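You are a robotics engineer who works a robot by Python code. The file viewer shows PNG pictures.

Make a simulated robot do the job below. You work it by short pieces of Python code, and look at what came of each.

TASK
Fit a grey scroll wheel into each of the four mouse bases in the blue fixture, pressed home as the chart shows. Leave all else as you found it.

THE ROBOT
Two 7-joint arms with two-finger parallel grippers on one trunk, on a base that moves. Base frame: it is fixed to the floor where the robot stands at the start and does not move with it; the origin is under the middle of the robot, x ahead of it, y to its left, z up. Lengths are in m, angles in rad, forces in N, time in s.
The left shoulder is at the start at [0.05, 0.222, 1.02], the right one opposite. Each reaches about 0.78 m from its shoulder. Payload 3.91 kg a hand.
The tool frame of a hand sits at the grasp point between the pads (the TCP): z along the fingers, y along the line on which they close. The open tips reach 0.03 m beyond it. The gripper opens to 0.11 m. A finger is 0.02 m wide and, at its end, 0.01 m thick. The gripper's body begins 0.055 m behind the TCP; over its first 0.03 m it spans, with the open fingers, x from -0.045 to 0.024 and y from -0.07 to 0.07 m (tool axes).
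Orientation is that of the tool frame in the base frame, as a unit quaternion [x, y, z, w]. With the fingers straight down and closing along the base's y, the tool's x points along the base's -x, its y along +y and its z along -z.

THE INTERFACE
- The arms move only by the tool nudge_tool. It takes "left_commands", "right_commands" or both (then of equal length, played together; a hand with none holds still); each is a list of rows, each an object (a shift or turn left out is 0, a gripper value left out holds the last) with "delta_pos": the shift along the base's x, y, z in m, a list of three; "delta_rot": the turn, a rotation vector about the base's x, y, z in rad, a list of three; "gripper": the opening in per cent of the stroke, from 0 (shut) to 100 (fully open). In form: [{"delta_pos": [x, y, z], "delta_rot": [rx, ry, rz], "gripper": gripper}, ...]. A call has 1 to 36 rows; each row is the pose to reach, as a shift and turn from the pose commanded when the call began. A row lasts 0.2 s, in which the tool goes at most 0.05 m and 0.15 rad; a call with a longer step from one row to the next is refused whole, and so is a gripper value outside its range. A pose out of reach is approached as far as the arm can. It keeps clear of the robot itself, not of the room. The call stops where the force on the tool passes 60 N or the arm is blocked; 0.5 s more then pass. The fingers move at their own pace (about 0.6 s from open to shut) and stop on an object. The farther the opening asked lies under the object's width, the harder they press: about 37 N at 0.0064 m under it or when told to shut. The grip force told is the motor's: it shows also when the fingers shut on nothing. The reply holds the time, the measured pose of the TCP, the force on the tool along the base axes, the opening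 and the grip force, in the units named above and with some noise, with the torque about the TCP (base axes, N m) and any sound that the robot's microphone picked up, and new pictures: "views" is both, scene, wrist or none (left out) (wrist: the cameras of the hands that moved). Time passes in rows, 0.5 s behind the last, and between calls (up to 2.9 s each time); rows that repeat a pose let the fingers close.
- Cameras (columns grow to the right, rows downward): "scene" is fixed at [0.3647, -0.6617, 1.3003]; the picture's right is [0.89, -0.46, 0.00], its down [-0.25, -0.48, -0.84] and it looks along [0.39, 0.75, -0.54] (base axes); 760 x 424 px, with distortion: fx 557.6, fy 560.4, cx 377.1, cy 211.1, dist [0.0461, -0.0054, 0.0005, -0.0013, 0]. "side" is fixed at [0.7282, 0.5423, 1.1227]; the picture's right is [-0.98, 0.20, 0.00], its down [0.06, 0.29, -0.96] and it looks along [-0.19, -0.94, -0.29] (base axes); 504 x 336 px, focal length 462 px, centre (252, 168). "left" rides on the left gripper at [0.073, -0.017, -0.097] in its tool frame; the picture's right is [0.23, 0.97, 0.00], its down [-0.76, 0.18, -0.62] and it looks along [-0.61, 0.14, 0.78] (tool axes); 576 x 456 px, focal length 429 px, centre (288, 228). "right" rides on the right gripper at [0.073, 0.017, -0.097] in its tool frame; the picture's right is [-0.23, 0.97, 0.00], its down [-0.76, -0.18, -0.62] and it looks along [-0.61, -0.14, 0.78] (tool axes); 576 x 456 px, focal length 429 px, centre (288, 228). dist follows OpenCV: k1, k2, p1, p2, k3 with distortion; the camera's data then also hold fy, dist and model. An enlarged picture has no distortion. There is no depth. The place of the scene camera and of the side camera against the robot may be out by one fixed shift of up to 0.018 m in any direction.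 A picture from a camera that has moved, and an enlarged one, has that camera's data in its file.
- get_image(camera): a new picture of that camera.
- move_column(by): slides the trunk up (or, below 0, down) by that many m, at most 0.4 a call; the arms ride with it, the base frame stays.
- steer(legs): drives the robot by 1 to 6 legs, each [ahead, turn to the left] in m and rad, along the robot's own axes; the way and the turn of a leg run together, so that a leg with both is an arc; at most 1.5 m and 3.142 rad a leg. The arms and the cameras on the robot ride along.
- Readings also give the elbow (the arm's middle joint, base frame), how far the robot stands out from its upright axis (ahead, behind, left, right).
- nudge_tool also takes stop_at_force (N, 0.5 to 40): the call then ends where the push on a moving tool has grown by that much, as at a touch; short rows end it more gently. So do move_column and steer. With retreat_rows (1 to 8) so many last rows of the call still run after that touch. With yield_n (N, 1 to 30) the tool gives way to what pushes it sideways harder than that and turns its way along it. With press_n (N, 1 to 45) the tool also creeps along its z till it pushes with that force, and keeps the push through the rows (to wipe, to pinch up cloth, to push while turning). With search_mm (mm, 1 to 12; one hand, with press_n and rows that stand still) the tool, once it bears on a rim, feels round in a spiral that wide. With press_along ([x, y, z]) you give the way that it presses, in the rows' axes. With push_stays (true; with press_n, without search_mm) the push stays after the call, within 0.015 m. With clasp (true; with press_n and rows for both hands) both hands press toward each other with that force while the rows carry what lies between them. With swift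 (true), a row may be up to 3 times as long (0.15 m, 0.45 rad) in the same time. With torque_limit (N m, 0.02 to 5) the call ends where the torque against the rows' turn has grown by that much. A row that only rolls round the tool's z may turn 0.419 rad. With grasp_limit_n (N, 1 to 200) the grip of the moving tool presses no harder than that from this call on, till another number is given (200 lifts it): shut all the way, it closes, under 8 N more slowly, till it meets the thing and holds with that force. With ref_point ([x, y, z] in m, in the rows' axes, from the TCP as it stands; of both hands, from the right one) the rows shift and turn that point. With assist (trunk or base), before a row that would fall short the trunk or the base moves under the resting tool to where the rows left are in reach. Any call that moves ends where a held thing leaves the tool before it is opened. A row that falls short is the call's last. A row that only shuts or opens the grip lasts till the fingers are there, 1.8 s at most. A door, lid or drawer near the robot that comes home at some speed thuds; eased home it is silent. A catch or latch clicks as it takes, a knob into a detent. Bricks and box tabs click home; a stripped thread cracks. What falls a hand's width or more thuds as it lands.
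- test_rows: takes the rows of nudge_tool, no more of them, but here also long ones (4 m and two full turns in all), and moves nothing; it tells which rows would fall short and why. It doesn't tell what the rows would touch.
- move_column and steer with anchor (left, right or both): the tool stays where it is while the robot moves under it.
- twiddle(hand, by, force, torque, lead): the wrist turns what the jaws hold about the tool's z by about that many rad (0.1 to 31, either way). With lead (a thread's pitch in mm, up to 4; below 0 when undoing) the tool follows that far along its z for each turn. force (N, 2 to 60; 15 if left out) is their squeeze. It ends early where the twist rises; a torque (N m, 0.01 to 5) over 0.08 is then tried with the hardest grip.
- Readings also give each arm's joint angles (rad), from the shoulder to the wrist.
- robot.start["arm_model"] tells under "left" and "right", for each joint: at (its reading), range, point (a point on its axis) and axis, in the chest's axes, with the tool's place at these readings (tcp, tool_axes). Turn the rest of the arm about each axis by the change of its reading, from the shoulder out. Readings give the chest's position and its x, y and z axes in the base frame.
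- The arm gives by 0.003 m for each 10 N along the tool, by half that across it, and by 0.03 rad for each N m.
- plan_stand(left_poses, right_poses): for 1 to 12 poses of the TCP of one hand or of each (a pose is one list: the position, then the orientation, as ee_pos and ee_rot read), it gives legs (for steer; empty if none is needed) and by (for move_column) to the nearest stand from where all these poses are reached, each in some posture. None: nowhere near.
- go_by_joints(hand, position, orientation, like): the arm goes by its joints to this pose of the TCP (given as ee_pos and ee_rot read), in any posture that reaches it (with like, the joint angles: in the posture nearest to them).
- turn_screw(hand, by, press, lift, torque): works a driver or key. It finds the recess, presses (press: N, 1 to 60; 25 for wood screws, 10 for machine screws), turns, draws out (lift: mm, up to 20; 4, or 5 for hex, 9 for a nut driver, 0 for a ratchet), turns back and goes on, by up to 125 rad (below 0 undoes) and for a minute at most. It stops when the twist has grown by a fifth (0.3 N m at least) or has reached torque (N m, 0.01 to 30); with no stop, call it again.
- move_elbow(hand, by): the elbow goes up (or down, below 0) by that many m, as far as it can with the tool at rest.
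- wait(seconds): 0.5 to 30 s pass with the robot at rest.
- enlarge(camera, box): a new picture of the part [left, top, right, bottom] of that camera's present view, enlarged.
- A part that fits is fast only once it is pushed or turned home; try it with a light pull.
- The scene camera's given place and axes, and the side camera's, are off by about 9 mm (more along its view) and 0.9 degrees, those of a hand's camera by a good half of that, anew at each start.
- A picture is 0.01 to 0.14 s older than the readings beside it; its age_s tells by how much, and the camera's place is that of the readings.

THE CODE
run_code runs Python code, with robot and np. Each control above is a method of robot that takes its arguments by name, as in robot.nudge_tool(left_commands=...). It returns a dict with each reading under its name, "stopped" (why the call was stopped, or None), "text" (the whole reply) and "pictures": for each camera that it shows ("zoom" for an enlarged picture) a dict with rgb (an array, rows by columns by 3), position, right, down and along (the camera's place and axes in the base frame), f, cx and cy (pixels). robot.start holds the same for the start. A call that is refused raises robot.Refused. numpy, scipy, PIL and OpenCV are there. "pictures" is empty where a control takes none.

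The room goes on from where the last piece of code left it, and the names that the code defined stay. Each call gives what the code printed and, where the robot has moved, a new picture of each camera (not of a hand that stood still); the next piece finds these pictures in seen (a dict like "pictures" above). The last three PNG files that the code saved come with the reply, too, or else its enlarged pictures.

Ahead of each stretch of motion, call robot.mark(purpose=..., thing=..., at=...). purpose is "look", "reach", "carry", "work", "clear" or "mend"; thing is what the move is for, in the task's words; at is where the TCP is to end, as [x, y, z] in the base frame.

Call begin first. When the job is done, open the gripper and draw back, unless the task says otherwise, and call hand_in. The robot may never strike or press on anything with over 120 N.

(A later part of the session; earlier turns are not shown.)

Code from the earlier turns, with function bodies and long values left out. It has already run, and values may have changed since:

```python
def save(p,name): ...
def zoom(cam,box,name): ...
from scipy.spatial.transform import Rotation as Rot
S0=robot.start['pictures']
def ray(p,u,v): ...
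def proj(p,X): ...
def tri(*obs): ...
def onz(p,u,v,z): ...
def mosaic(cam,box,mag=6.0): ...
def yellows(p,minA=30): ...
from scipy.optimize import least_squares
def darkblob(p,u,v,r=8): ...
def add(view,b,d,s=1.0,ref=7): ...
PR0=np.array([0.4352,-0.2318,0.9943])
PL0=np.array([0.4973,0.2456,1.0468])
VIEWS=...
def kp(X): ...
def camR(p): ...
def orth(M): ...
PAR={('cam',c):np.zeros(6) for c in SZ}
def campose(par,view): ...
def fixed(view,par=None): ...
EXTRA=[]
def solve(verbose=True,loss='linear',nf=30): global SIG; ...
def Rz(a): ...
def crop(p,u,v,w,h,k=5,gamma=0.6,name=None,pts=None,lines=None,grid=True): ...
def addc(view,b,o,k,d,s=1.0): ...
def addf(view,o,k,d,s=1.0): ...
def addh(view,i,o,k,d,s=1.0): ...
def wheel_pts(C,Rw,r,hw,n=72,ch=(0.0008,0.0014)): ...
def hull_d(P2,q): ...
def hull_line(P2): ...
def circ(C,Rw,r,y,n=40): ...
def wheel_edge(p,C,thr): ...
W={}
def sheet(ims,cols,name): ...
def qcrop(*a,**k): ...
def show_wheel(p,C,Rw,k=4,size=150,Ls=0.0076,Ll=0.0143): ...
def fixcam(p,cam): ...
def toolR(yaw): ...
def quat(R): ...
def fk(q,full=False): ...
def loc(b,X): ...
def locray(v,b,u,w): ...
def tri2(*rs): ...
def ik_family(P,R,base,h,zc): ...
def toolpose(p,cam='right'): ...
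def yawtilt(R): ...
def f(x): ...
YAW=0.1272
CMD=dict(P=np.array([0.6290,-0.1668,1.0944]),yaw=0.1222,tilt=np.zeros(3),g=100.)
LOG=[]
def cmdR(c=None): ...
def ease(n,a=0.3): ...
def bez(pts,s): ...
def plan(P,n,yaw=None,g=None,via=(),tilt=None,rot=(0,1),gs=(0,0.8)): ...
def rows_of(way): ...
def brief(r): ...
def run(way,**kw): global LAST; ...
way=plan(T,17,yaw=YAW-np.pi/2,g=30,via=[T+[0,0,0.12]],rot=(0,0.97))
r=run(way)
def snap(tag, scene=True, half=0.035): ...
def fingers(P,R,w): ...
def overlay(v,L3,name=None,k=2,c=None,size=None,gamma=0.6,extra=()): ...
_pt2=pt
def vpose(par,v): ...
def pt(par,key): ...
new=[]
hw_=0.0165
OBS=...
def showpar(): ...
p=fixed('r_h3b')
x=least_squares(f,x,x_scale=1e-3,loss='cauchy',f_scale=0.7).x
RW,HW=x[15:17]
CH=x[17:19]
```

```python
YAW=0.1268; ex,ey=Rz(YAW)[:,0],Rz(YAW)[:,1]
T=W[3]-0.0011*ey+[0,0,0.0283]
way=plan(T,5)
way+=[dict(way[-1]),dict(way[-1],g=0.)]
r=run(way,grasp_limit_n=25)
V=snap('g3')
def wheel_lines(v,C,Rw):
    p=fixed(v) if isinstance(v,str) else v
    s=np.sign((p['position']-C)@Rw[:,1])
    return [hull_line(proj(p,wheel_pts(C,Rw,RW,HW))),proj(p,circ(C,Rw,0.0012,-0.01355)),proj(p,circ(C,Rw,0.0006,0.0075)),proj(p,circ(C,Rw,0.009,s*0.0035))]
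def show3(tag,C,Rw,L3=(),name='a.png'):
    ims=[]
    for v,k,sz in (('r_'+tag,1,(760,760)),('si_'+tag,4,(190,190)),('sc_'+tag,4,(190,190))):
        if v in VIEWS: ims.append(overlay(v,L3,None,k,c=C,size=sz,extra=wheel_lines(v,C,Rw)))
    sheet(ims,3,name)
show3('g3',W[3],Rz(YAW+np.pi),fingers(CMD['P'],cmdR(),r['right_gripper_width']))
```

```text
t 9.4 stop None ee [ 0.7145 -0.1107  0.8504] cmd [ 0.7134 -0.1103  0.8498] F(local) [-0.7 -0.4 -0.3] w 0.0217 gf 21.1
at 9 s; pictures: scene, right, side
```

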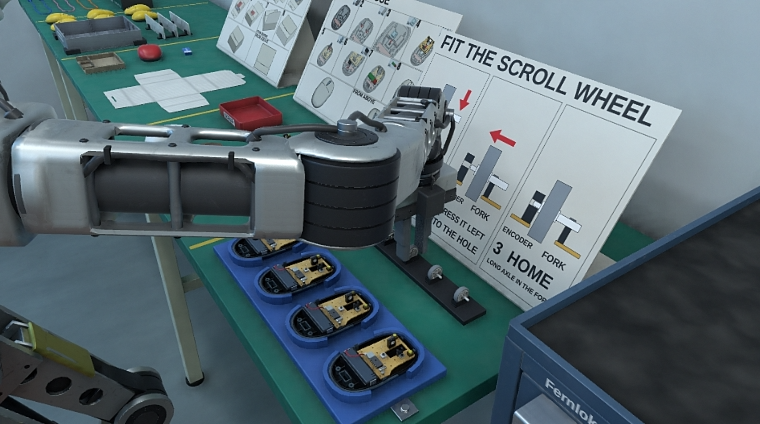

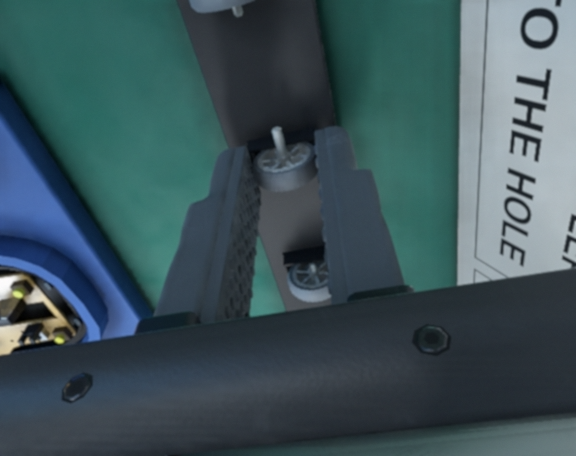

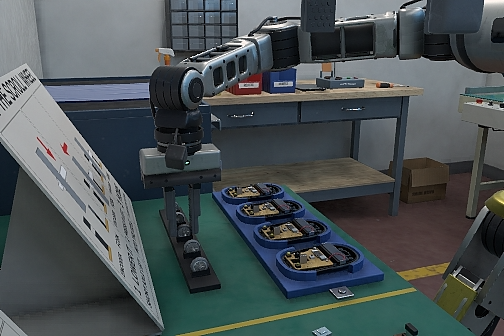

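View /workdir/runs/start0/a.png

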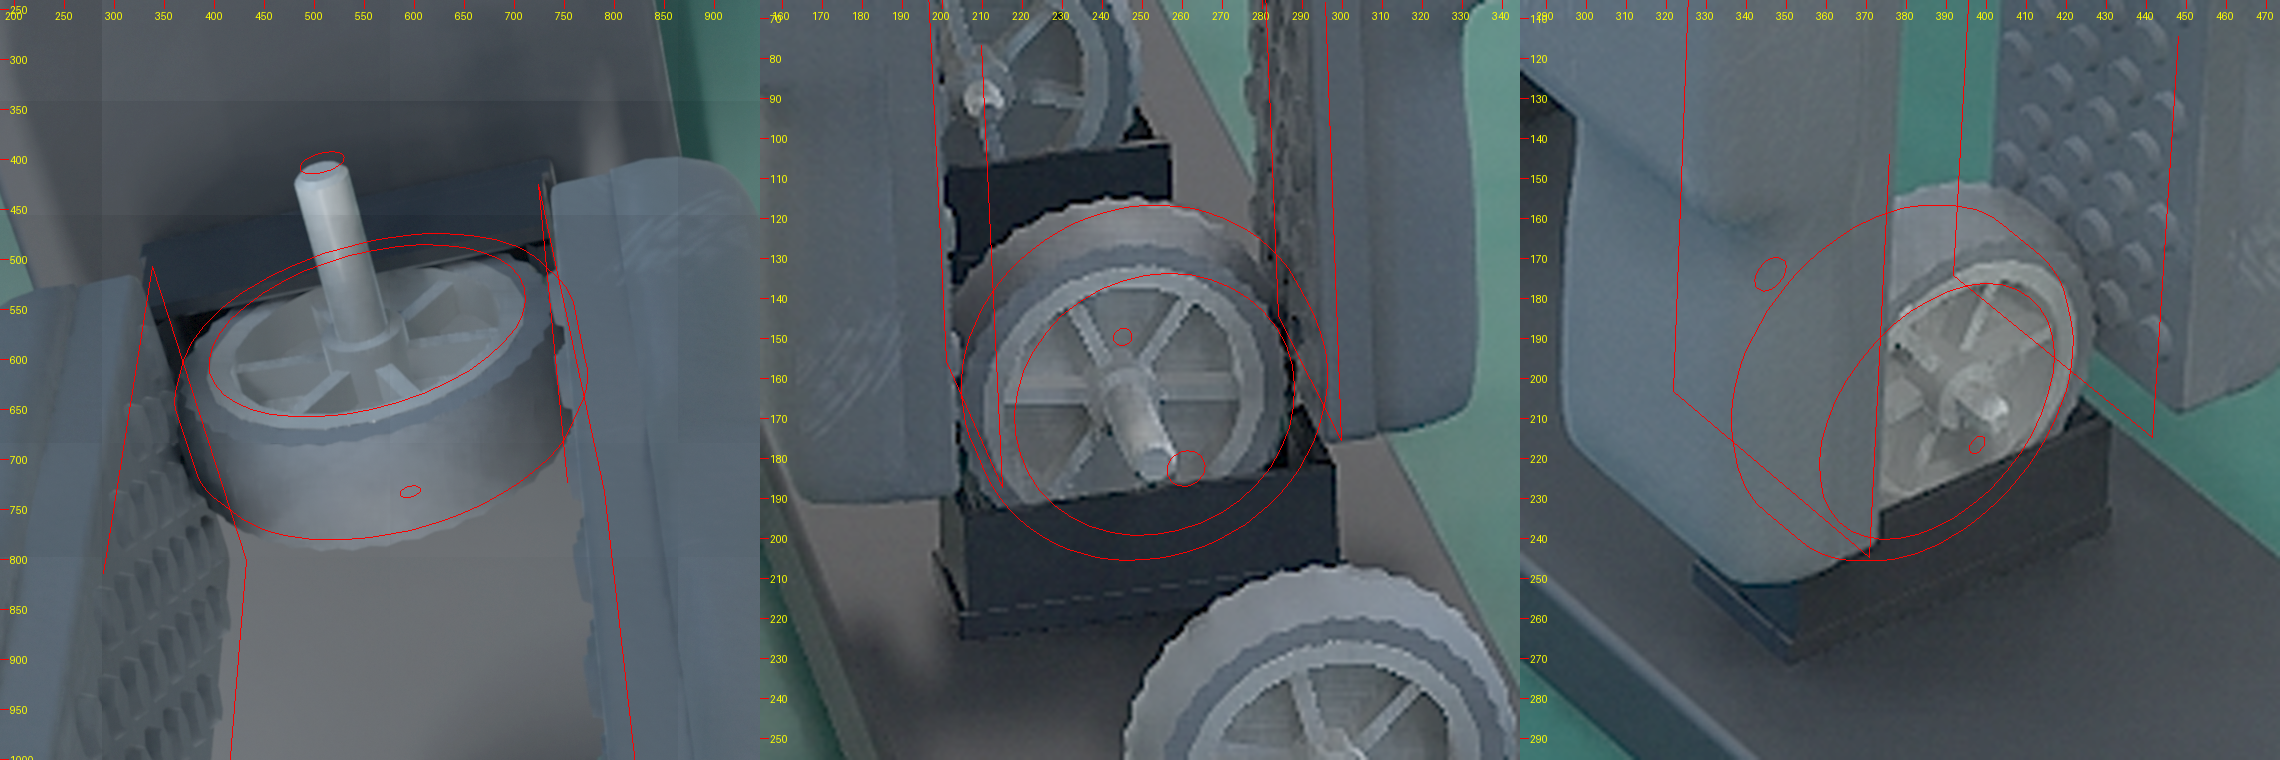

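```python
from scipy.ndimage import map_coordinates, gaussian_filter
V=snap('g3b')
def gray(p,s):
    key='g%.1f'%s
    if key not in p: p[key]=np.stack([gaussian_filter(np.log(p['rgb'][...,c].astype(np.float32)+12),s) for c in range(3)],-1)
    return p[key]
def search(p,q,n,rad,pol,s):
    G=gray(p,s); t=np.arange(-rad-1,rad+1.01,0.25); X=q[:,None,:]+t[None,:,None]*n[:,None,:]
    prof=np.stack([map_coordinates(G[...,c],[X[...,1],X[...,0]],order=1,mode='nearest') for c in range(3)],-1)
    d=(prof[:,4:]-prof[:,:-4]); tt=t[2:-2]
    sc_=np.linalg.norm(d,axis=2) if pol==0 else pol*d.sum(2)/1.73
    sc_=gaussian_filter(sc_,(0,1.5)); j=(sc_*np.exp(-0.5*(tt/(1.2*rad))**2)).argmax(1)
    return q+tt[j][:,None]*n, sc_[np.arange(len(j)),j]*((j>1)&(j<len(tt)-2))
DIM=dict(rim=0.0090,rimy=0.0035,r=0.01135,rax=0.00146,Ll=0.0136)
def wheel_curves(p,C,Rw,D=None):
    # list of (name, 3D points, 3D tangents, outward hints, polarity)
    D=D or DIM; c=Rw.T@(p['position']-C); s=np.sign(c[1]); out=[]
    a=np.linspace(0,2*np.pi,48,endpoint=False); rad=np.c_[np.cos(a),0*a,np.sin(a)]; tan=np.c_[-np.sin(a),0*a,np.cos(a)]
    out.append(('rim',rad*D['rim']+[0,s*D['rimy'],0],tan,rad,-1))
    a0=np.arctan2(c[2],c[0]); a=a0+np.linspace(-1.0,1.0,24); rad=np.c_[np.cos(a),0*a,np.sin(a)]; tan=np.c_[-np.sin(a),0*a,np.cos(a)]
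    A=rad*D['r']+[0,-s*0.0019,0]; B=rad*(D['r']-0.0008)+[0,-s*0.0033,0]
    nrm=rad*0.0014+[0,-s*0.0008,0]; useB=((c-A)*nrm).sum(1)>0
    out.append(('tyre',np.where(useB[:,None],B,A),tan,rad,0))
    if s<0:
        for sg in (1,-1):
            u=np.array([np.cos(a0+sg*np.pi/2),0,np.sin(a0+sg*np.pi/2)]); y=np.linspace(-0.0128,-0.008,10)
            out.append(('ax',u*D['rax']+np.c_[0*y,y,0*y],np.tile([0,1.,0],(10,1)),np.tile(u,(10,1)),-1))
        a=a0+np.pi+np.linspace(-0.9,0.9,8); rad=np.c_[np.cos(a),0*a,np.sin(a)]; tan=np.c_[-np.sin(a),0*a,np.cos(a)]
        if abs(c[1])<0.7*np.linalg.norm(c): out.append(('tip',rad*0.00115+[0,-D['Ll'],0],tan,rad,-1))
        else: out.append(('tip',rad*D['rax']+[0,-D['Ll']+0.0004,0],tan,rad,-1))
    return [(n,X@Rw.T+C,T@Rw.T,O@Rw.T,pol) for n,X,T,O,pol in out]
def hidden(p,X,boxes):
    h=np.zeros(len(X),bool)
    for (P,R,lo,hi) in boxes:
        o=(X-P)@R; d=(p['position']-X)@R; d=d/np.linalg.norm(d,axis=1)[:,None]
        t1=(np.array(lo)-o)/d; t2=(np.array(hi)-o)/d
        tn=np.minimum(t1,t2).max(1); tf=np.maximum(t1,t2).min(1); h|=(tf>tn)&(tf>0.0006)
    return h
def finger_boxes(C,R,dx=0.0,dz=0.0022):
    return [(C,R,(-0.0120,0.0108,-0.09),(0.0105,0.024,dz)),(C,R,(-0.0120,-0.024,-0.09),(0.0105,-0.0108,dz))]
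def holder_box(i): return [(pt(PAR,('h',(i,0,0))),Rz(YAW),(-0.0125,-0.0052,-0.01),(0.0125,0.0052,0.0004))]
def normals(p,X,T,O):
    q=np.atleast_2d(proj(p,X)); t=np.atleast_2d(proj(p,X+1e-4*T))-q; n=np.c_[t[:,1],-t[:,0]]; n/=np.linalg.norm(n,axis=1)[:,None]
    n*=np.sign(((np.atleast_2d(proj(p,X+1e-4*O))-q)*n).sum(1))[:,None]; return q,n
def match(p,curves,boxes,rad_mm):
    out=[]
    for name,X,T,O,pol in curves:
        ppm=p['f']*1e-3/np.linalg.norm(X[0]-p['position'])
        q,n=normals(p,X,T,O); e,s=search(p,q,n,max(1.5,rad_mm*ppm),pol,1.5 if ppm>8 else 0.6)
        H,Wd=p['rgb'].shape[:2]
        ok=(~hidden(p,X,boxes))&(s>(0.012 if ppm>8 else 0.04))&(q[:,0]>8)&(q[:,1]>8)&(q[:,0]<Wd-8)&(q[:,1]<H-8); out.append((e,n,ok,1.5 if ppm>8 else 0.5))
    return out
def resid(p,curves,m):
    return np.concatenate([(((np.atleast_2d(proj(p,c[1]))-e)*n).sum(1)/sg)[ok] for c,(e,n,ok,sg) in zip(curves,m)])
def wR(R,a): return R@Rot.from_rotvec([a[0],0,a[1]]).as_matrix()
def fit_wheel(ps,C,Rw,boxf,rads=(1.0,0.6,0.35,0.25)):
    x=np.r_[C,0,0]
    for rad in rads:
        ms=[match(p,wheel_curves(p,x[:3],wR(Rw,x[3:])),boxf(x[:3]),rad) for p in ps]
        s=least_squares(lambda x:np.concatenate([resid(p,wheel_curves(p,x[:3],wR(Rw,x[3:])),m) for p,m in zip(ps,ms)]+[(x[:3]-C)/0.005,x[3:]/0.1]),x,x_scale=[1e-3]*3+[0.1]*2,loss='cauchy',f_scale=1.5); x=s.x
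    return x[:3],wR(Rw,x[3:]),ms,np.median(np.abs(s.fun)),x[3:]
def showfit(ps,C,Rw,ms,name='a.png'):
    ims=[]
    for p,m in zip(ps,ms):
        ppm=p['f']*1e-3/np.linalg.norm(C-p['position']); k=1 if ppm>8 else 4; c=proj(p,C); sz=640//k
        ims.append(qcrop(p,c[0],c[1],sz,sz,k,0.6,lines=[proj(p,cv[1]) for cv in wheel_curves(p,C,Rw)],pts=np.vstack([e[ok] for e,n,ok,_ in m]),grid=False))
    sheet(ims,len(ims),name)
ps=[fixed(v) for v in ('r_h3','si_h3','sc0','r1')][:3]
C,Rw,ms,med,a=fit_wheel(ps,W[3],Rz(YAW+np.pi),lambda C:holder_box(3)); print(C,a,med)
ks=list(DIM)
s=least_squares(lambda x:np.concatenate([resid(p,wheel_curves(p,x[:3],wR(Rw,x[3:5]),dict(zip(ks,x[5:]))),m) for p,m in zip(ps,ms)]),np.r_[C,0,0,[DIM[k] for k in ks]],x_scale=[1e-3]*3+[0.1]*2+[1e-3]*5,loss='cauchy',f_scale=1.5)
print(s.x*1000,np.median(np.abs(s.fun)))
showfit(ps,C,Rw,ms,'a.png')
for tag in ('g3','g3b'):
    ps=[fixed(v+tag) for v in ('si_','sc_')]
    C,Rw,ms,med,a=fit_wheel(ps,W[3]+0.0016*ex+[0,0,0.0005],Rz(YAW+np.pi),lambda C:holder_box(3)+finger_boxes(C,cmdR())); print(tag,Rz(YAW).T@(C-W[3])*1000,a,med)
showfit(ps,C,Rw,ms,'b.png')
for tag in ('g3','g3b'):
    ps=[fixed('r_'+tag)]
    C,Rw,ms,med,a=fit_wheel(ps,W[3]-0.0004*ey+[0,0,0.0005],Rz(YAW+np.pi),lambda C:holder_box(3)+finger_boxes(C,cmdR())); print(tag,'in tool',cmdR().T@(C-CMD['P'])*1000,a,med)
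showfit(ps,C,Rw,ms,'c.png')
```

```text
[ 0.7132 -0.109   0.8213] [ 0.0045 -0.    ] 0.5032859972189379
[ 713.2622 -109.0382  821.2134    0.0692    3.746     9.0255    3.4165   11.4257    1.4613   13.6175] 0.4604782256685518
Traceback (most recent call last):
  File "code24", line 77, in <module>
    C,Rw,ms,med,a=fit_wheel(ps,W[3]+0.0016*ex+[0,0,0.0005],Rz(YAW+np.pi),lambda C:holder_box(3)+finger_boxes(C,cmdR())); print(tag,Rz(YAW).T@(C-W[3])*1000,a,med)
                  ~~~~~~~~~^^^^^^^^^^^^^^^^^^^^^^^^^^^^^^^^^^^^^^^^^^^^^^^^^^^^^^^^^^^^^^^^^^^^^^^^^^^^^^^^^^^^^^^^^^^^
  File "code24", line 61, in fit_wheel
    s=least_squares(lambda x:np.concatenate([resid(p,wheel_curves(p,x[:3],wR(Rw,x[3:])),m) for p,m in zip(ps,ms)]+[(x[:3]-C)/0.005,x[3:]/0.1]),x,x_scale=[1e-3]*3+[0.1]*2,loss='cauchy',f_scale=1.5); x=s.x
ValueError: could not broadcast input array from shape (77,) into shape (104,)
at 9 s; pictures: a.png
```

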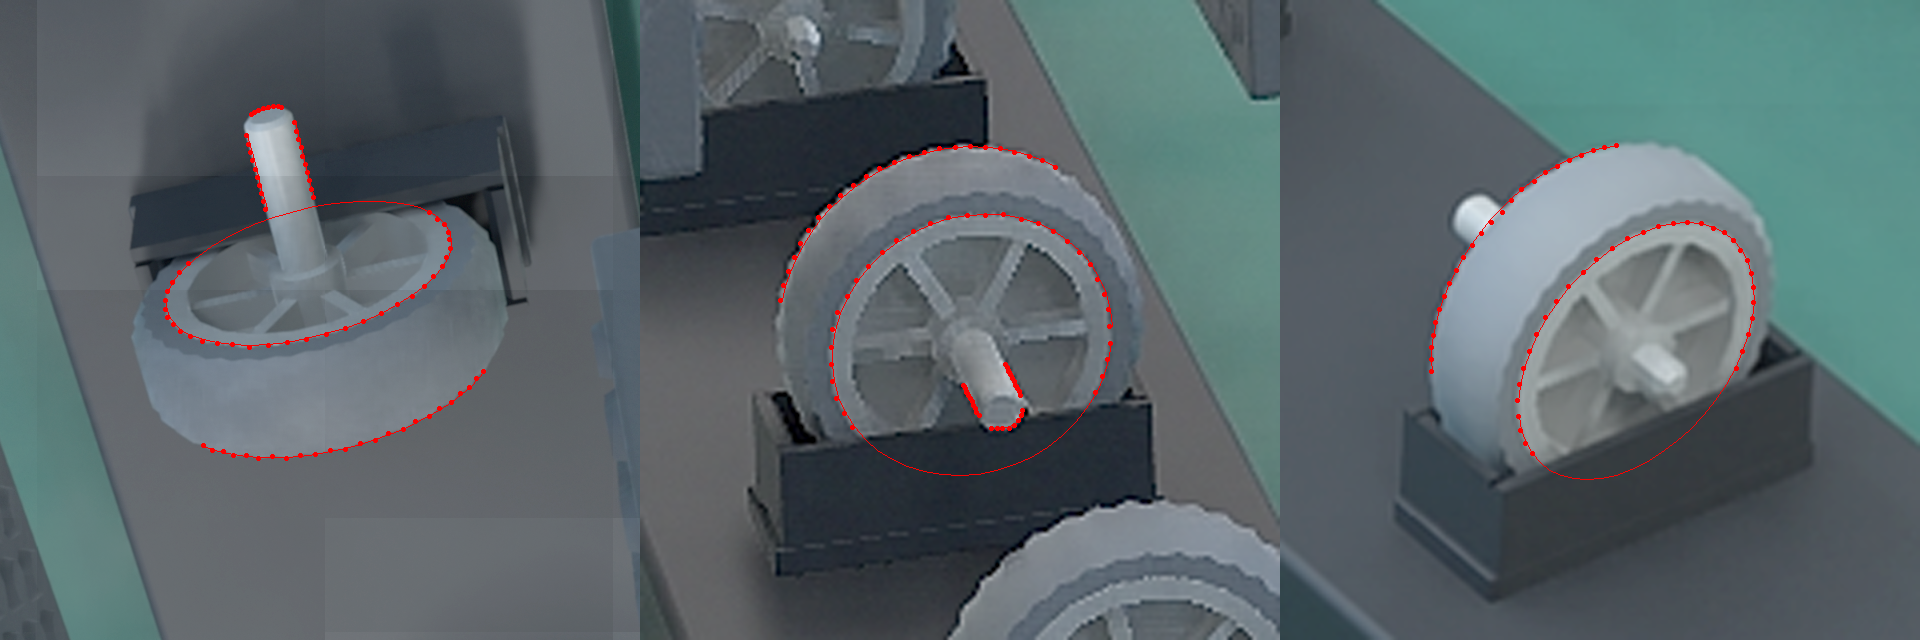

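```python
DIM=dict(rim=0.00902,rimy=0.00342,r=0.01142,rax=0.00146,Ll=0.0136)
def fit_wheel(ps,C,Rw,boxf,rads=(1.0,0.6,0.35,0.25),sa=0.05):
    x=np.zeros(5); C=np.array(C)
    un=lambda x:(C+x[:3]*1e-3,wR(Rw,x[3:]*0.1))
    for rad in rads:
        ms=[match(p,wheel_curves(p,*un(x)),boxf(un(x)[0]),rad) for p in ps]
        s=least_squares(lambda d:np.concatenate([resid(p,wheel_curves(p,*un(x+d)),m) for p,m in zip(ps,ms)]+[(x+d)[:3]/5,(x+d)[3:]*0.1/sa]),np.zeros(5),loss='cauchy',f_scale=1.5,diff_step=None); x=x+s.x
    return *un(x),ms,round(float(np.median(np.abs(s.fun))),2),x[3:]*0.1
for tag in ('g3','g3b'):
    ps=[fixed(v+tag) for v in ('si_','sc_')]
    C,Rw,ms,med,a=fit_wheel(ps,W[3]+0.0016*ex+[0,0,0.0005],Rz(YAW+np.pi),lambda C:holder_box(3)+finger_boxes(C,cmdR())); print(tag,Rz(YAW).T@(C-W[3])*1000,a,med)
showfit(ps,C,Rw,ms,'b.png')
for tag in ('g3','g3b'):
    ps=[fixed('r_'+tag)]
    C,Rw,ms,med,a=fit_wheel(ps,W[3]-0.0004*ey+[0,0,0.0005],Rz(YAW+np.pi),lambda C:holder_box(3)+finger_boxes(C,cmdR())); print(tag,'in tool',cmdR().T@(C-CMD['P'])*1000,a,med)
showfit(ps,C,Rw,ms,'c.png')
for c,l in LOG:
    p,R=fk(l['right_joint angles']); A=np.array(l['chest axes']).T
    print(c['P'],l['right_ee_pos'],A@p+l['chest position'],l['chest position'],l['right_elbow'],yawtilt(A@R))
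```

```text
g3 [1.9724 0.2247 0.7634] [-0.0037 -0.0054] 0.49
g3b [1.9754 0.2298 0.7615] [-0.0039 -0.0053] 0.5
g3 in tool [ 0.7027 -0.1986 27.9571] [0.001  0.0001] 0.25
g3b in tool [ 0.6943 -0.2008 27.9695] [0.0011 0.0001] 0.26
[ 0.7133 -0.1089  0.8686] [0.7122, -0.1085, 0.8678] [ 0.7125 -0.1089  0.8686] [0.1685, 0.0108, 1.1192] [0.5185, -0.3179, 1.0997] [-1.4419 -0.0001  0.0001]
[ 0.7134 -0.1103  0.8498] [0.7145, -0.1107, 0.8504] [ 0.7137 -0.1085  0.85  ] [0.1685, 0.0108, 1.1192] [0.5168, -0.3161, 1.0889] [-1.4406  0.0019 -0.0022]
at 9 s; pictures: b.png, c.png
```

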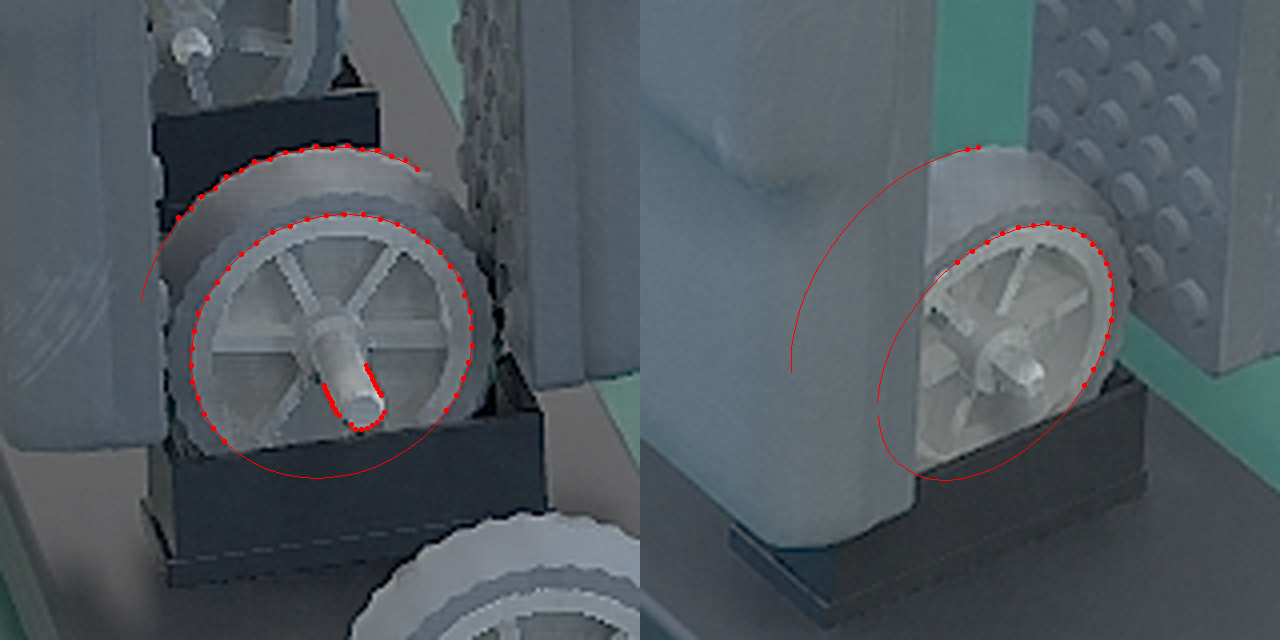

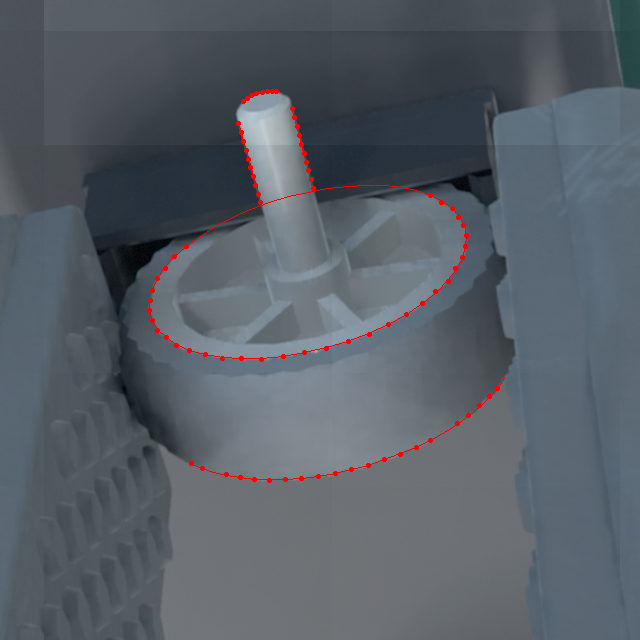

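```python
INH=dict(c=cmdR().T@(C-CMD['P']),R=cmdR().T@Rw)
def base_pt(b,x,y,z): return PAR[('base',b)][:3]+Rz(YAW)@(np.array([x,y,z])*1e-3)
def tcp_for(b,x,y,z): return base_pt(b,x,y,z)-toolR(YAW+np.pi/2)@INH['c']
T=tcp_for(2,0,-8.1,19)
way=plan(T,31,yaw=YAW+np.pi/2,via=[CMD['P']+[0,0,0.04],CMD['P']+[0,0,0.07],T+[0,0,0.04]],rot=(0.06,1))
rows=rows_of(way); print(np.array([w['P'] for w in way])[::2]); print(np.diff([w['yaw'] for w in way]).max())
t=robot.test_rows(right_commands=rows); print(t['text'])
if 'every row is in reach' in t['text']:
    robot.mark(purpose='carry',thing='grey scroll wheel',at=[float(a) for a in tcp_for(2,0,-8.1,0)])
    r=run(way)
```

```text
[[ 0.7134 -0.1103  0.8505]
 [ 0.7134 -0.1103  0.8556]
 [ 0.7129 -0.1102  0.8652]
 [ 0.7102 -0.1096  0.8778]
 [ 0.7022 -0.1078  0.8901]
 [ 0.6899 -0.1051  0.8985]
 [ 0.6758 -0.1021  0.9034]
 [ 0.6611 -0.0988  0.9059]
 [ 0.6462 -0.0956  0.9066]
 [ 0.6313 -0.0923  0.9058]
 [ 0.6165 -0.0891  0.9035]
 [ 0.6023 -0.086   0.8994]
 [ 0.59   -0.0833  0.8932]
 [ 0.582  -0.0816  0.8855]
 [ 0.5793 -0.081   0.8789]
 [ 0.5791 -0.081   0.8764]]
0.13785322418587365
every row is in reach
t 15.9 stop None ee [ 0.5791 -0.0812  0.8769] cmd [ 0.5791 -0.081   0.8764] F(local) [0.1 0.6 0.4] w 0.0217 gf 21.3
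at 16 s; pictures: scene, right, side
```

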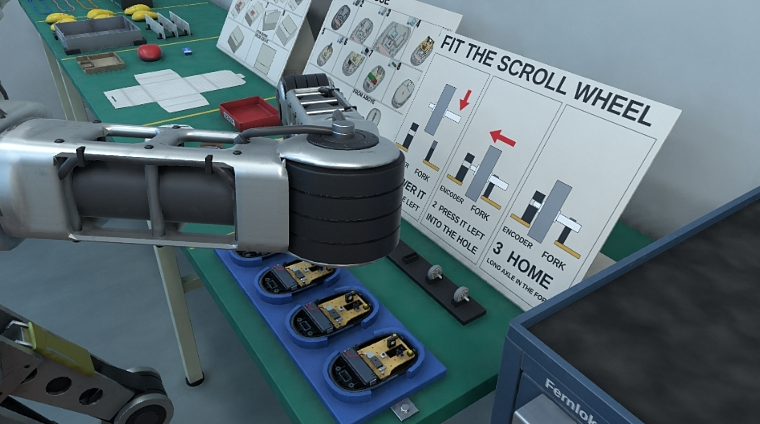

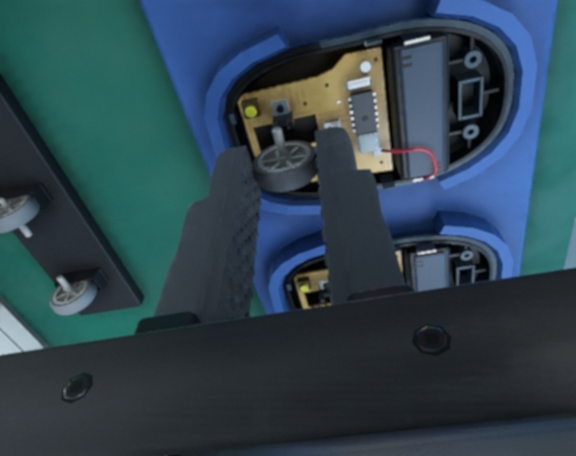

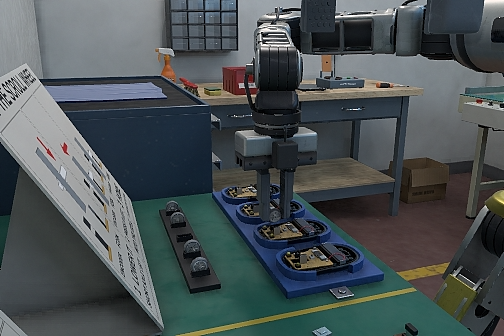

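```python
def snap(tag,scene=True,half=0.035,box=(225,35,500,215)):
    V={}; tip=CMD['P']+[0,0,-0.03]
    V['right']=mosaic('right',list(box),mag=6)
    VIEWS['r_'+tag]=dict(cam='right',p=V['right'],P=CMD['P'].copy(),R=cmdR())
    for cam in (['side','scene'] if scene else ['side']):
        pf=fixcam(S0[cam],cam); c=proj(pf,tip); h=pf['f']*half/np.linalg.norm(tip-pf['position'])
        V[cam]=mosaic(cam,[c[0]-h,c[1]-h,c[0]+h,c[1]+h]); VIEWS[cam[:2]+'_'+tag]=dict(cam=cam,p=V[cam])
    return V
V=snap('a2')
LK=[k[1] for k in PAR if k[0]=='loc']
p=fixed('r_a2'); H,Wd=p['rgb'].shape[:2]
C=CMD['P']+cmdR()@INH['c']; Rw=cmdR()@INH['R']
qcrop(p,Wd/2,H/2,Wd,H,1,0.6,'a.png',pts=proj(p,[pt(PAR,(2,k)) for k in LK]),lines=[proj(p,c[1]) for c in wheel_curves(p,C,Rw)])
p=fixed('si_a2'); c=proj(p,C); qcrop(p,c[0],c[1]+40,260,240,4,0.6,'b.png',pts=proj(p,[pt(PAR,(2,k)) for k in LK]),lines=[proj(p,c[1]) for c in wheel_curves(p,C,Rw)]);
```

```text
at 16 s; pictures: a.png, b.png
```

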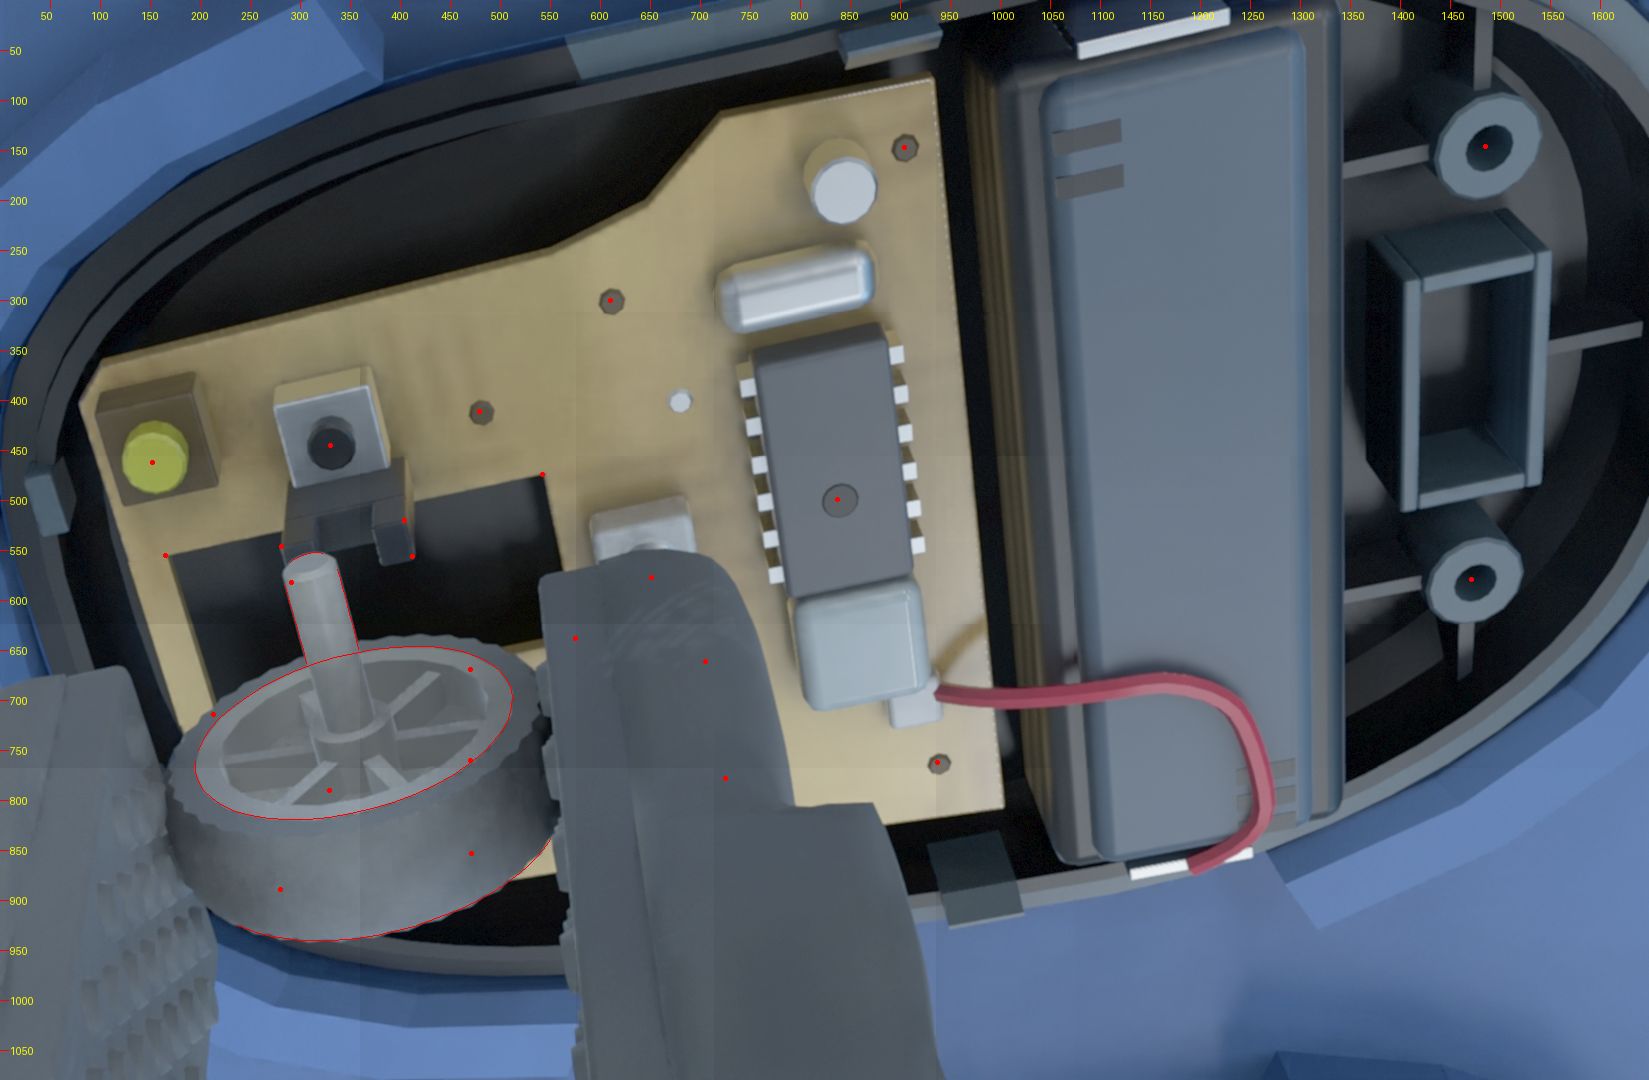

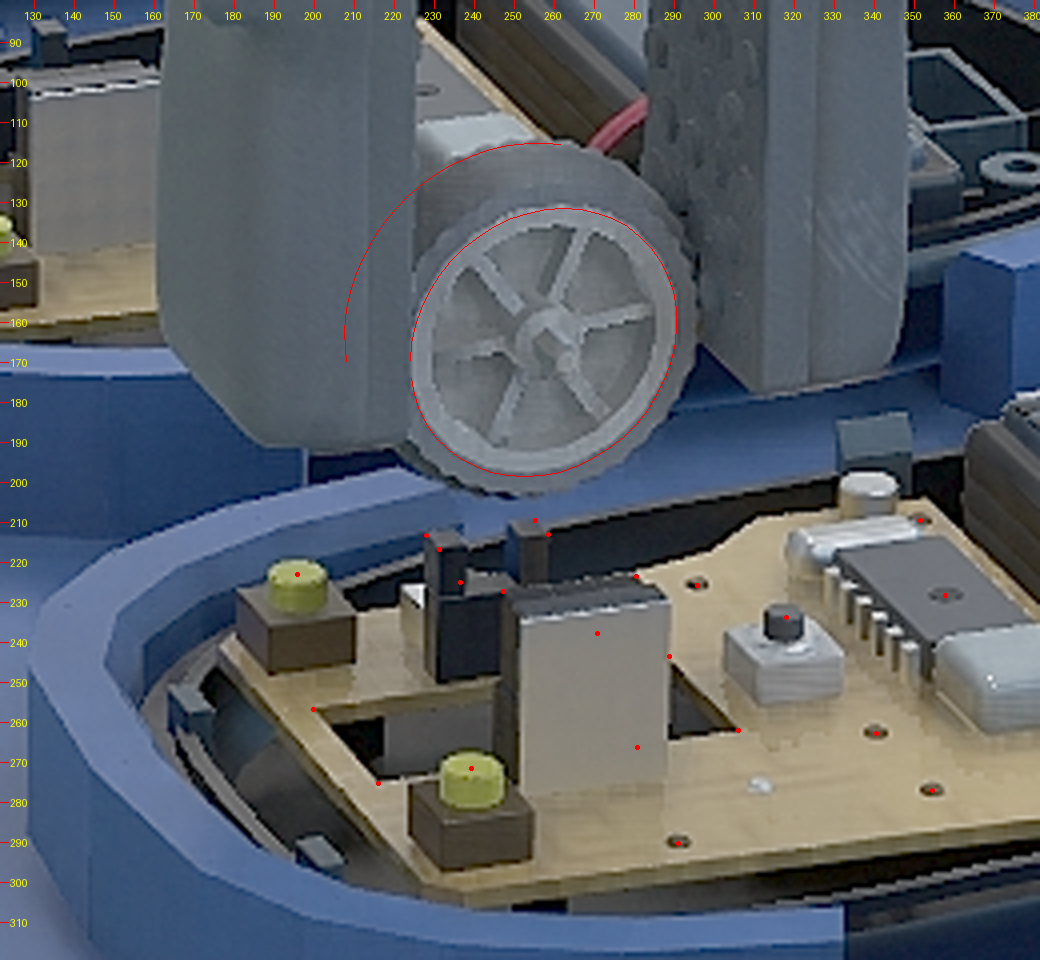

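```python
OBS[:]=[o for o in OBS if o[1][1]!='sM' and not(o[0]=='sd0' and o[1]==(2,'chip'))]
OBS+=[('r0',(3,'sM'),1323.3,791.5,1),('sc0',(4,'sM'),1094.5,971.7,1),('sd0',(1,'sM'),1030.8,478.4,1),('r_h3b',(3,'sM'),69,345.5,1.5)]
def feats(p,b,names='EFGC',shift=(0,0)):
    out={}; H,Wd=p['rgb'].shape[:2]
    for k in list(names)+['bL','bR']:
        X=pt(PAR,(b,k)); q=proj(p,X)+shift; ppm=p['f']*1e-3/np.linalg.norm(X-p['position']); rr=int(ppm*(1.7 if len(k)==1 else 2.6))
        if min(q[0],q[1],Wd-q[0],H-q[1])<rr+25: continue
        try:
            u=np.array(darkblob(p,*q,rr))
            if np.linalg.norm(u-q)<1.0*ppm: out[k]=u
        except Exception as e: pass
    return out
p=fixed('r_a2'); F=feats(p,2); print({k:v-proj(p,pt(PAR,(2,k))) for k,v in F.items()})
PAR[('view','r_a2')]=np.zeros(6)
for k,u in F.items(): OBS.append(('r_a2',(2,k),*u,1 if len(k)==1 else 2))
OBS+=[('r_a2',(2,'chip'),840,500.5,1),('r_a2',(2,'yR'),155,463,1.5),('r_a2',(2,'slFR'),169,557,1.5),('r_a2',(2,'slRR'),543,474,1.5),('r_a2',(2,'fRR'),407,522,1.5),('r_a2',(2,'fRL'),415,559,1.5)]
p=fixed('si_a2')
for k in 'ABDF': OBS.append(('si_a2',(2,k),*darkblob(p,*proj(p,pt(PAR,(2,k))),5),0.7))
solve(verbose=False); showpar()
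for k in LK: print(k,PAR[('loc',k)]*1000)
def base_boxes(b):
    B=PAR[('base',b)]; return [(B[:3],Rz(B[3]),(-0.0054,-0.0004,-0.008),(0.0054,0.0056,0.005)),(B[:3],Rz(B[3]),(-0.0043,-0.0157,-0.008),(0.0043,-0.0124,0.0024)),(B[:3],Rz(B[3]),(-0.04,-0.03,-0.0085),(0.02,-0.0117,-0.007)),(B[:3],Rz(B[3]),(-0.04,-0.0008,-0.0085),(0.02,0.02,-0.007))]
def measure(tag,b,names='EFGC',name='a.png',scene=False):
    v='r_'+tag; V=VIEWS[v]; par=dict(PAR); par[('view',v)]=np.zeros(6); gray(V['p'],1.5)
    p=fixed(v,par); Y=yellows(p,300); q=proj(p,pt(PAR,(b,'yR'))); sh=Y[np.argmin(np.linalg.norm(Y[:,:2]-q,axis=1)),:2]-q
    F=feats(p,b,names,sh); Xs=np.array([pt(PAR,(b,k)) for k in F]); U=np.array(list(F.values())); sg=np.array([1 if len(k)==1 else 2 for k in F])[:,None]
    fx=[fixed('si_'+tag)]+([fixed('sc_'+tag)] if scene else [])
    def un(x):
        par[('view',v)]=np.r_[x[:3]*1e-3,x[3:6]*0.01]; P,R=vpose(par,v)
        return fixed(v,par),P+R@(INH['c']+x[6:9]*1e-3),wR(R@INH['R'],x[9:]*0.1),P,R
    def pri(x,p): return [((proj(p,Xs)-U)/sg).ravel(),x[:3]/2,x[3:6]/0.3,x[6:9]/1.0,x[9:]/0.4]
    x=least_squares(lambda x:np.concatenate(pri(x,un(x)[0])),np.zeros(11),loss='soft_l1').x
    for rad in (1.0,0.6,0.35,0.25):
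        p,C,Rw,P,R=un(x); bx=finger_boxes(C,R)+base_boxes(b)
        ms=[match(q,wheel_curves(q,C,Rw),bx if j else bx[:3]+bx[4:],rad) for j,q in enumerate([p]+fx)]
        def f(d):
            p,C,Rw,P,R=un(x+d); return np.concatenate(pri(x+d,p)+[resid(q,wheel_curves(q,C,Rw),m) for q,m in zip([p]+fx,ms)])
        s=least_squares(f,np.zeros(11),loss='cauchy',f_scale=1.5); x=x+s.x
    p,C,Rw,P,R=un(x); showfit([p]+fx,C,Rw,ms,name)
    out=dict(C=loc(b,C)*1000,short=loc(b,C+Rw[:,1]*0.0075)*1000,long=loc(b,C-Rw[:,1]*0.0136)*1000,tips=loc(b,P+R[:,2]*0.03)*1000,dP=Rz(YAW).T@x[:3],dR=Rz(YAW).T@x[3:6]*10,inh=INH['c']*1000+x[6:9],ax=Rz(YAW).T@Rw[:,1])
    print(tag,list(F),'res',np.abs(proj(p,Xs)-U).max().round(1),np.median(np.abs(s.fun)).round(2)); print({k:a.round(3 if k=='ax' else 2).tolist() for k,a in out.items()}); return out
m=measure('a2',2)
```

```text
{'E': array([1.7874, 1.2588]), 'F': array([1.1324, 0.8965]), 'G': array([0.4894, 0.3052]), 'C': array([2.0553, 1.2891]), 'bL': array([4.7732, 2.2882]), 'bR': array([4.3852, 0.3654])}
rms 0.399111172923152 1
('cam', 'scene') [ 0.0036 -0.0075  0.0112  0.0018  0.0006 -0.0096] [0.0012 0.0007 0.0012 0.0014 0.0014 0.0013]
('cam', 'side') [ 0.0153  0.0069 -0.0041  0.0066  0.0009 -0.0016] [0.001  0.0007 0.0006 0.0009 0.0013 0.0012]
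('cam', 'left') [-0.0072 -0.0004  0.0014 -0.0073 -0.0029 -0.0054] [0.0005 0.0007 0.0005 0.0033 0.0043 0.0025]
('cam', 'right') [-0.001   0.0005 -0.0013  0.0012 -0.001  -0.0026] [0.0002 0.0002 0.0003 0.0012 0.0012 0.0011]
('base', 1) [0.5665 0.0197 0.8295 0.1243] [0.0003 0.0003 0.0003 0.0043]
('base', 2) [ 0.5783 -0.0736  0.8295  0.1272] [0.0002 0.0002 0.0003 0.0036]
('base', 3) [ 0.5901 -0.1669  0.8295  0.1255] [0.0003 0.0002 0.0003 0.0034]
('base', 4) [ 0.6019 -0.2602  0.8295  0.1259] [0.0003 0.0003 0.0003 0.0035]
('strip', 0) [0.7002 0.0002 0.8161 0.1269 0.055  0.0121 0.0048] [0.0003 0.0004 0.0003 0.0017 0.0001 0.0001 0.0001]
('view', 'r1') [-0.0001 -0.0001 -0.0001 -0.0005  0.0005  0.0001] [0.0003 0.0003 0.0003 0.0009 0.0009 0.0009]
('fing', 0) [0.0098 0.0008 0.03  ] [0.0001 0.0001 0.0001]
('view', 'r0') [ 0.0002  0.0001  0.0002  0.0002 -0.0005  0.0001] [0.0003 0.0003 0.0002 0.0009 0.0009 0.0008]
('view', 'r_h3') [-0.0001  0.     -0.0002  0.     -0.0002 -0.0001] [0.0002 0.0002 0.0002 0.0009 0.0009 0.0008]
('view', 'r_a2') [ 0.0001 -0.     -0.0001 -0.0001 -0.0001 -0.0002] [0.0002 0.0002 0.0002 0.001  0.001  0.0009]
yL [10.4577 10.5066 -1.994 ]
yR [ 10.4195 -20.5794  -1.9833]
B [-20.0975  11.9971  -7.4053]
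C [-34.1566  13.9981  -7.4061]
D [-20.112    2.9823  -7.4038]
E [ -9.047  -17.0184  -7.4054]
F [-18.0793 -22.0409  -7.4032]
G [-36.1048 -27.0558  -7.4103]
chip [-29.5846  -7.9946  -3.8582]
bL [-69.2561   9.0051  -8.5093]
bR [-69.2137 -19.0277  -8.5011]
sM [-17.503   -5.9541  -2.487 ]
sR [ -0.0829 -18.6906  -3.2504]
A [-2.0623 13.9948 -7.4019]
slRL [-12.0662  -0.5027  -7.5247]
slFL [12.4445 -0.448  -7.5078]
slFR [ 12.382  -12.132   -7.4969]
slRR [-12.0606 -12.1881  -7.4219]
eTR [-4.6179  0.1118  4.4558]
eTF [4.3877 0.0887 4.6479]
eBR [-4.9205  0.1325 -7.3992]
fRL [ -3.868  -12.8905   2.0266]
fRR [ -3.905  -15.2914   2.008 ]
fFL [  3.661  -12.9092   1.9862]
fFR [  3.6311 -15.3266   2.0103]
a2 ['E', 'F', 'G', 'C', 'bL', 'bR'] res 0.5 0.28
{'C': [-0.02, -8.25, 19.23], 'short': [-0.01, -0.75, 19.26], 'long': [-0.04, -21.85, 19.19], 'tips': [-0.17, -7.42, 16.88], 'dP': [-0.1, 0.04, -0.07], 'dR': [-1.11, -2.5, -0.37], 'inh': [0.83, -0.16, 27.65], 'ax': [0.001, 1.0, 0.003]}
at 16 s; pictures: a.png
```

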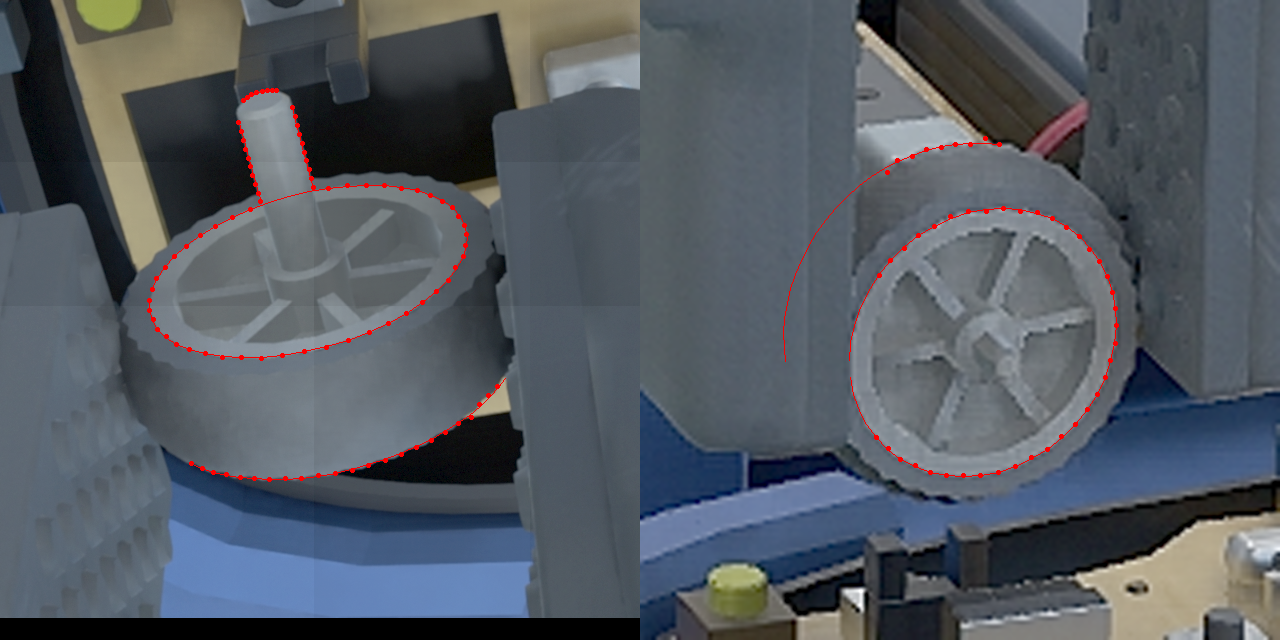

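```python
INH['c']=m['inh']*1e-3
def L2W(d): return Rz(YAW)@(np.array(d,float)*1e-3)
r=run(plan(CMD['P']+L2W(np.array([-0.1,-8.25,6.0])-m['C']),5))
snap('b2',scene=False); m=measure('b2',2)
```

```text
t 17.3 stop None ee [ 0.5789 -0.0796  0.863 ] cmd [ 0.579  -0.081   0.8632] F(local) [-0.   0.5 -0.1] w 0.0217 gf 21.3
Traceback (most recent call last):
  File "code28", line 33, in measure
    x=least_squares(lambda x:np.concatenate(pri(x,un(x)[0])),np.zeros(11),loss='soft_l1').x
      ~~~~~~~~~~~~~^^^^^^^^^^^^^^^^^^^^^^^^^^^^^^^^^^^^^^^^^^^^^^^^^^^^^^^^^^^^^^^^^^^^^^
  File "code28", line 33, in <lambda>
    x=least_squares(lambda x:np.concatenate(pri(x,un(x)[0])),np.zeros(11),loss='soft_l1').x
                                            ~~~^^^^^^^^^^^^
  File "code28", line 32, in pri
    def pri(x,p): return [((proj(p,Xs)-U)/sg).ravel(),x[:3]/2,x[3:6]/0.3,x[6:9]/1.0,x[9:]/0.4]
                            ~~~~^^^^^^
  File "code5", line 14, in proj
    X=np.atleast_2d(X)-np.array(p['position'])
      ~~~~~~~~~~~~~~~~^~~~~~~~~~~~~~~~~~~~~~~~
ValueError: operands could not be broadcast together with shapes (1,0) (3,)
at 17 s; pictures: scene, right, side, 192_zoom.png, 193_zoom.png, 194_zoom.png
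```

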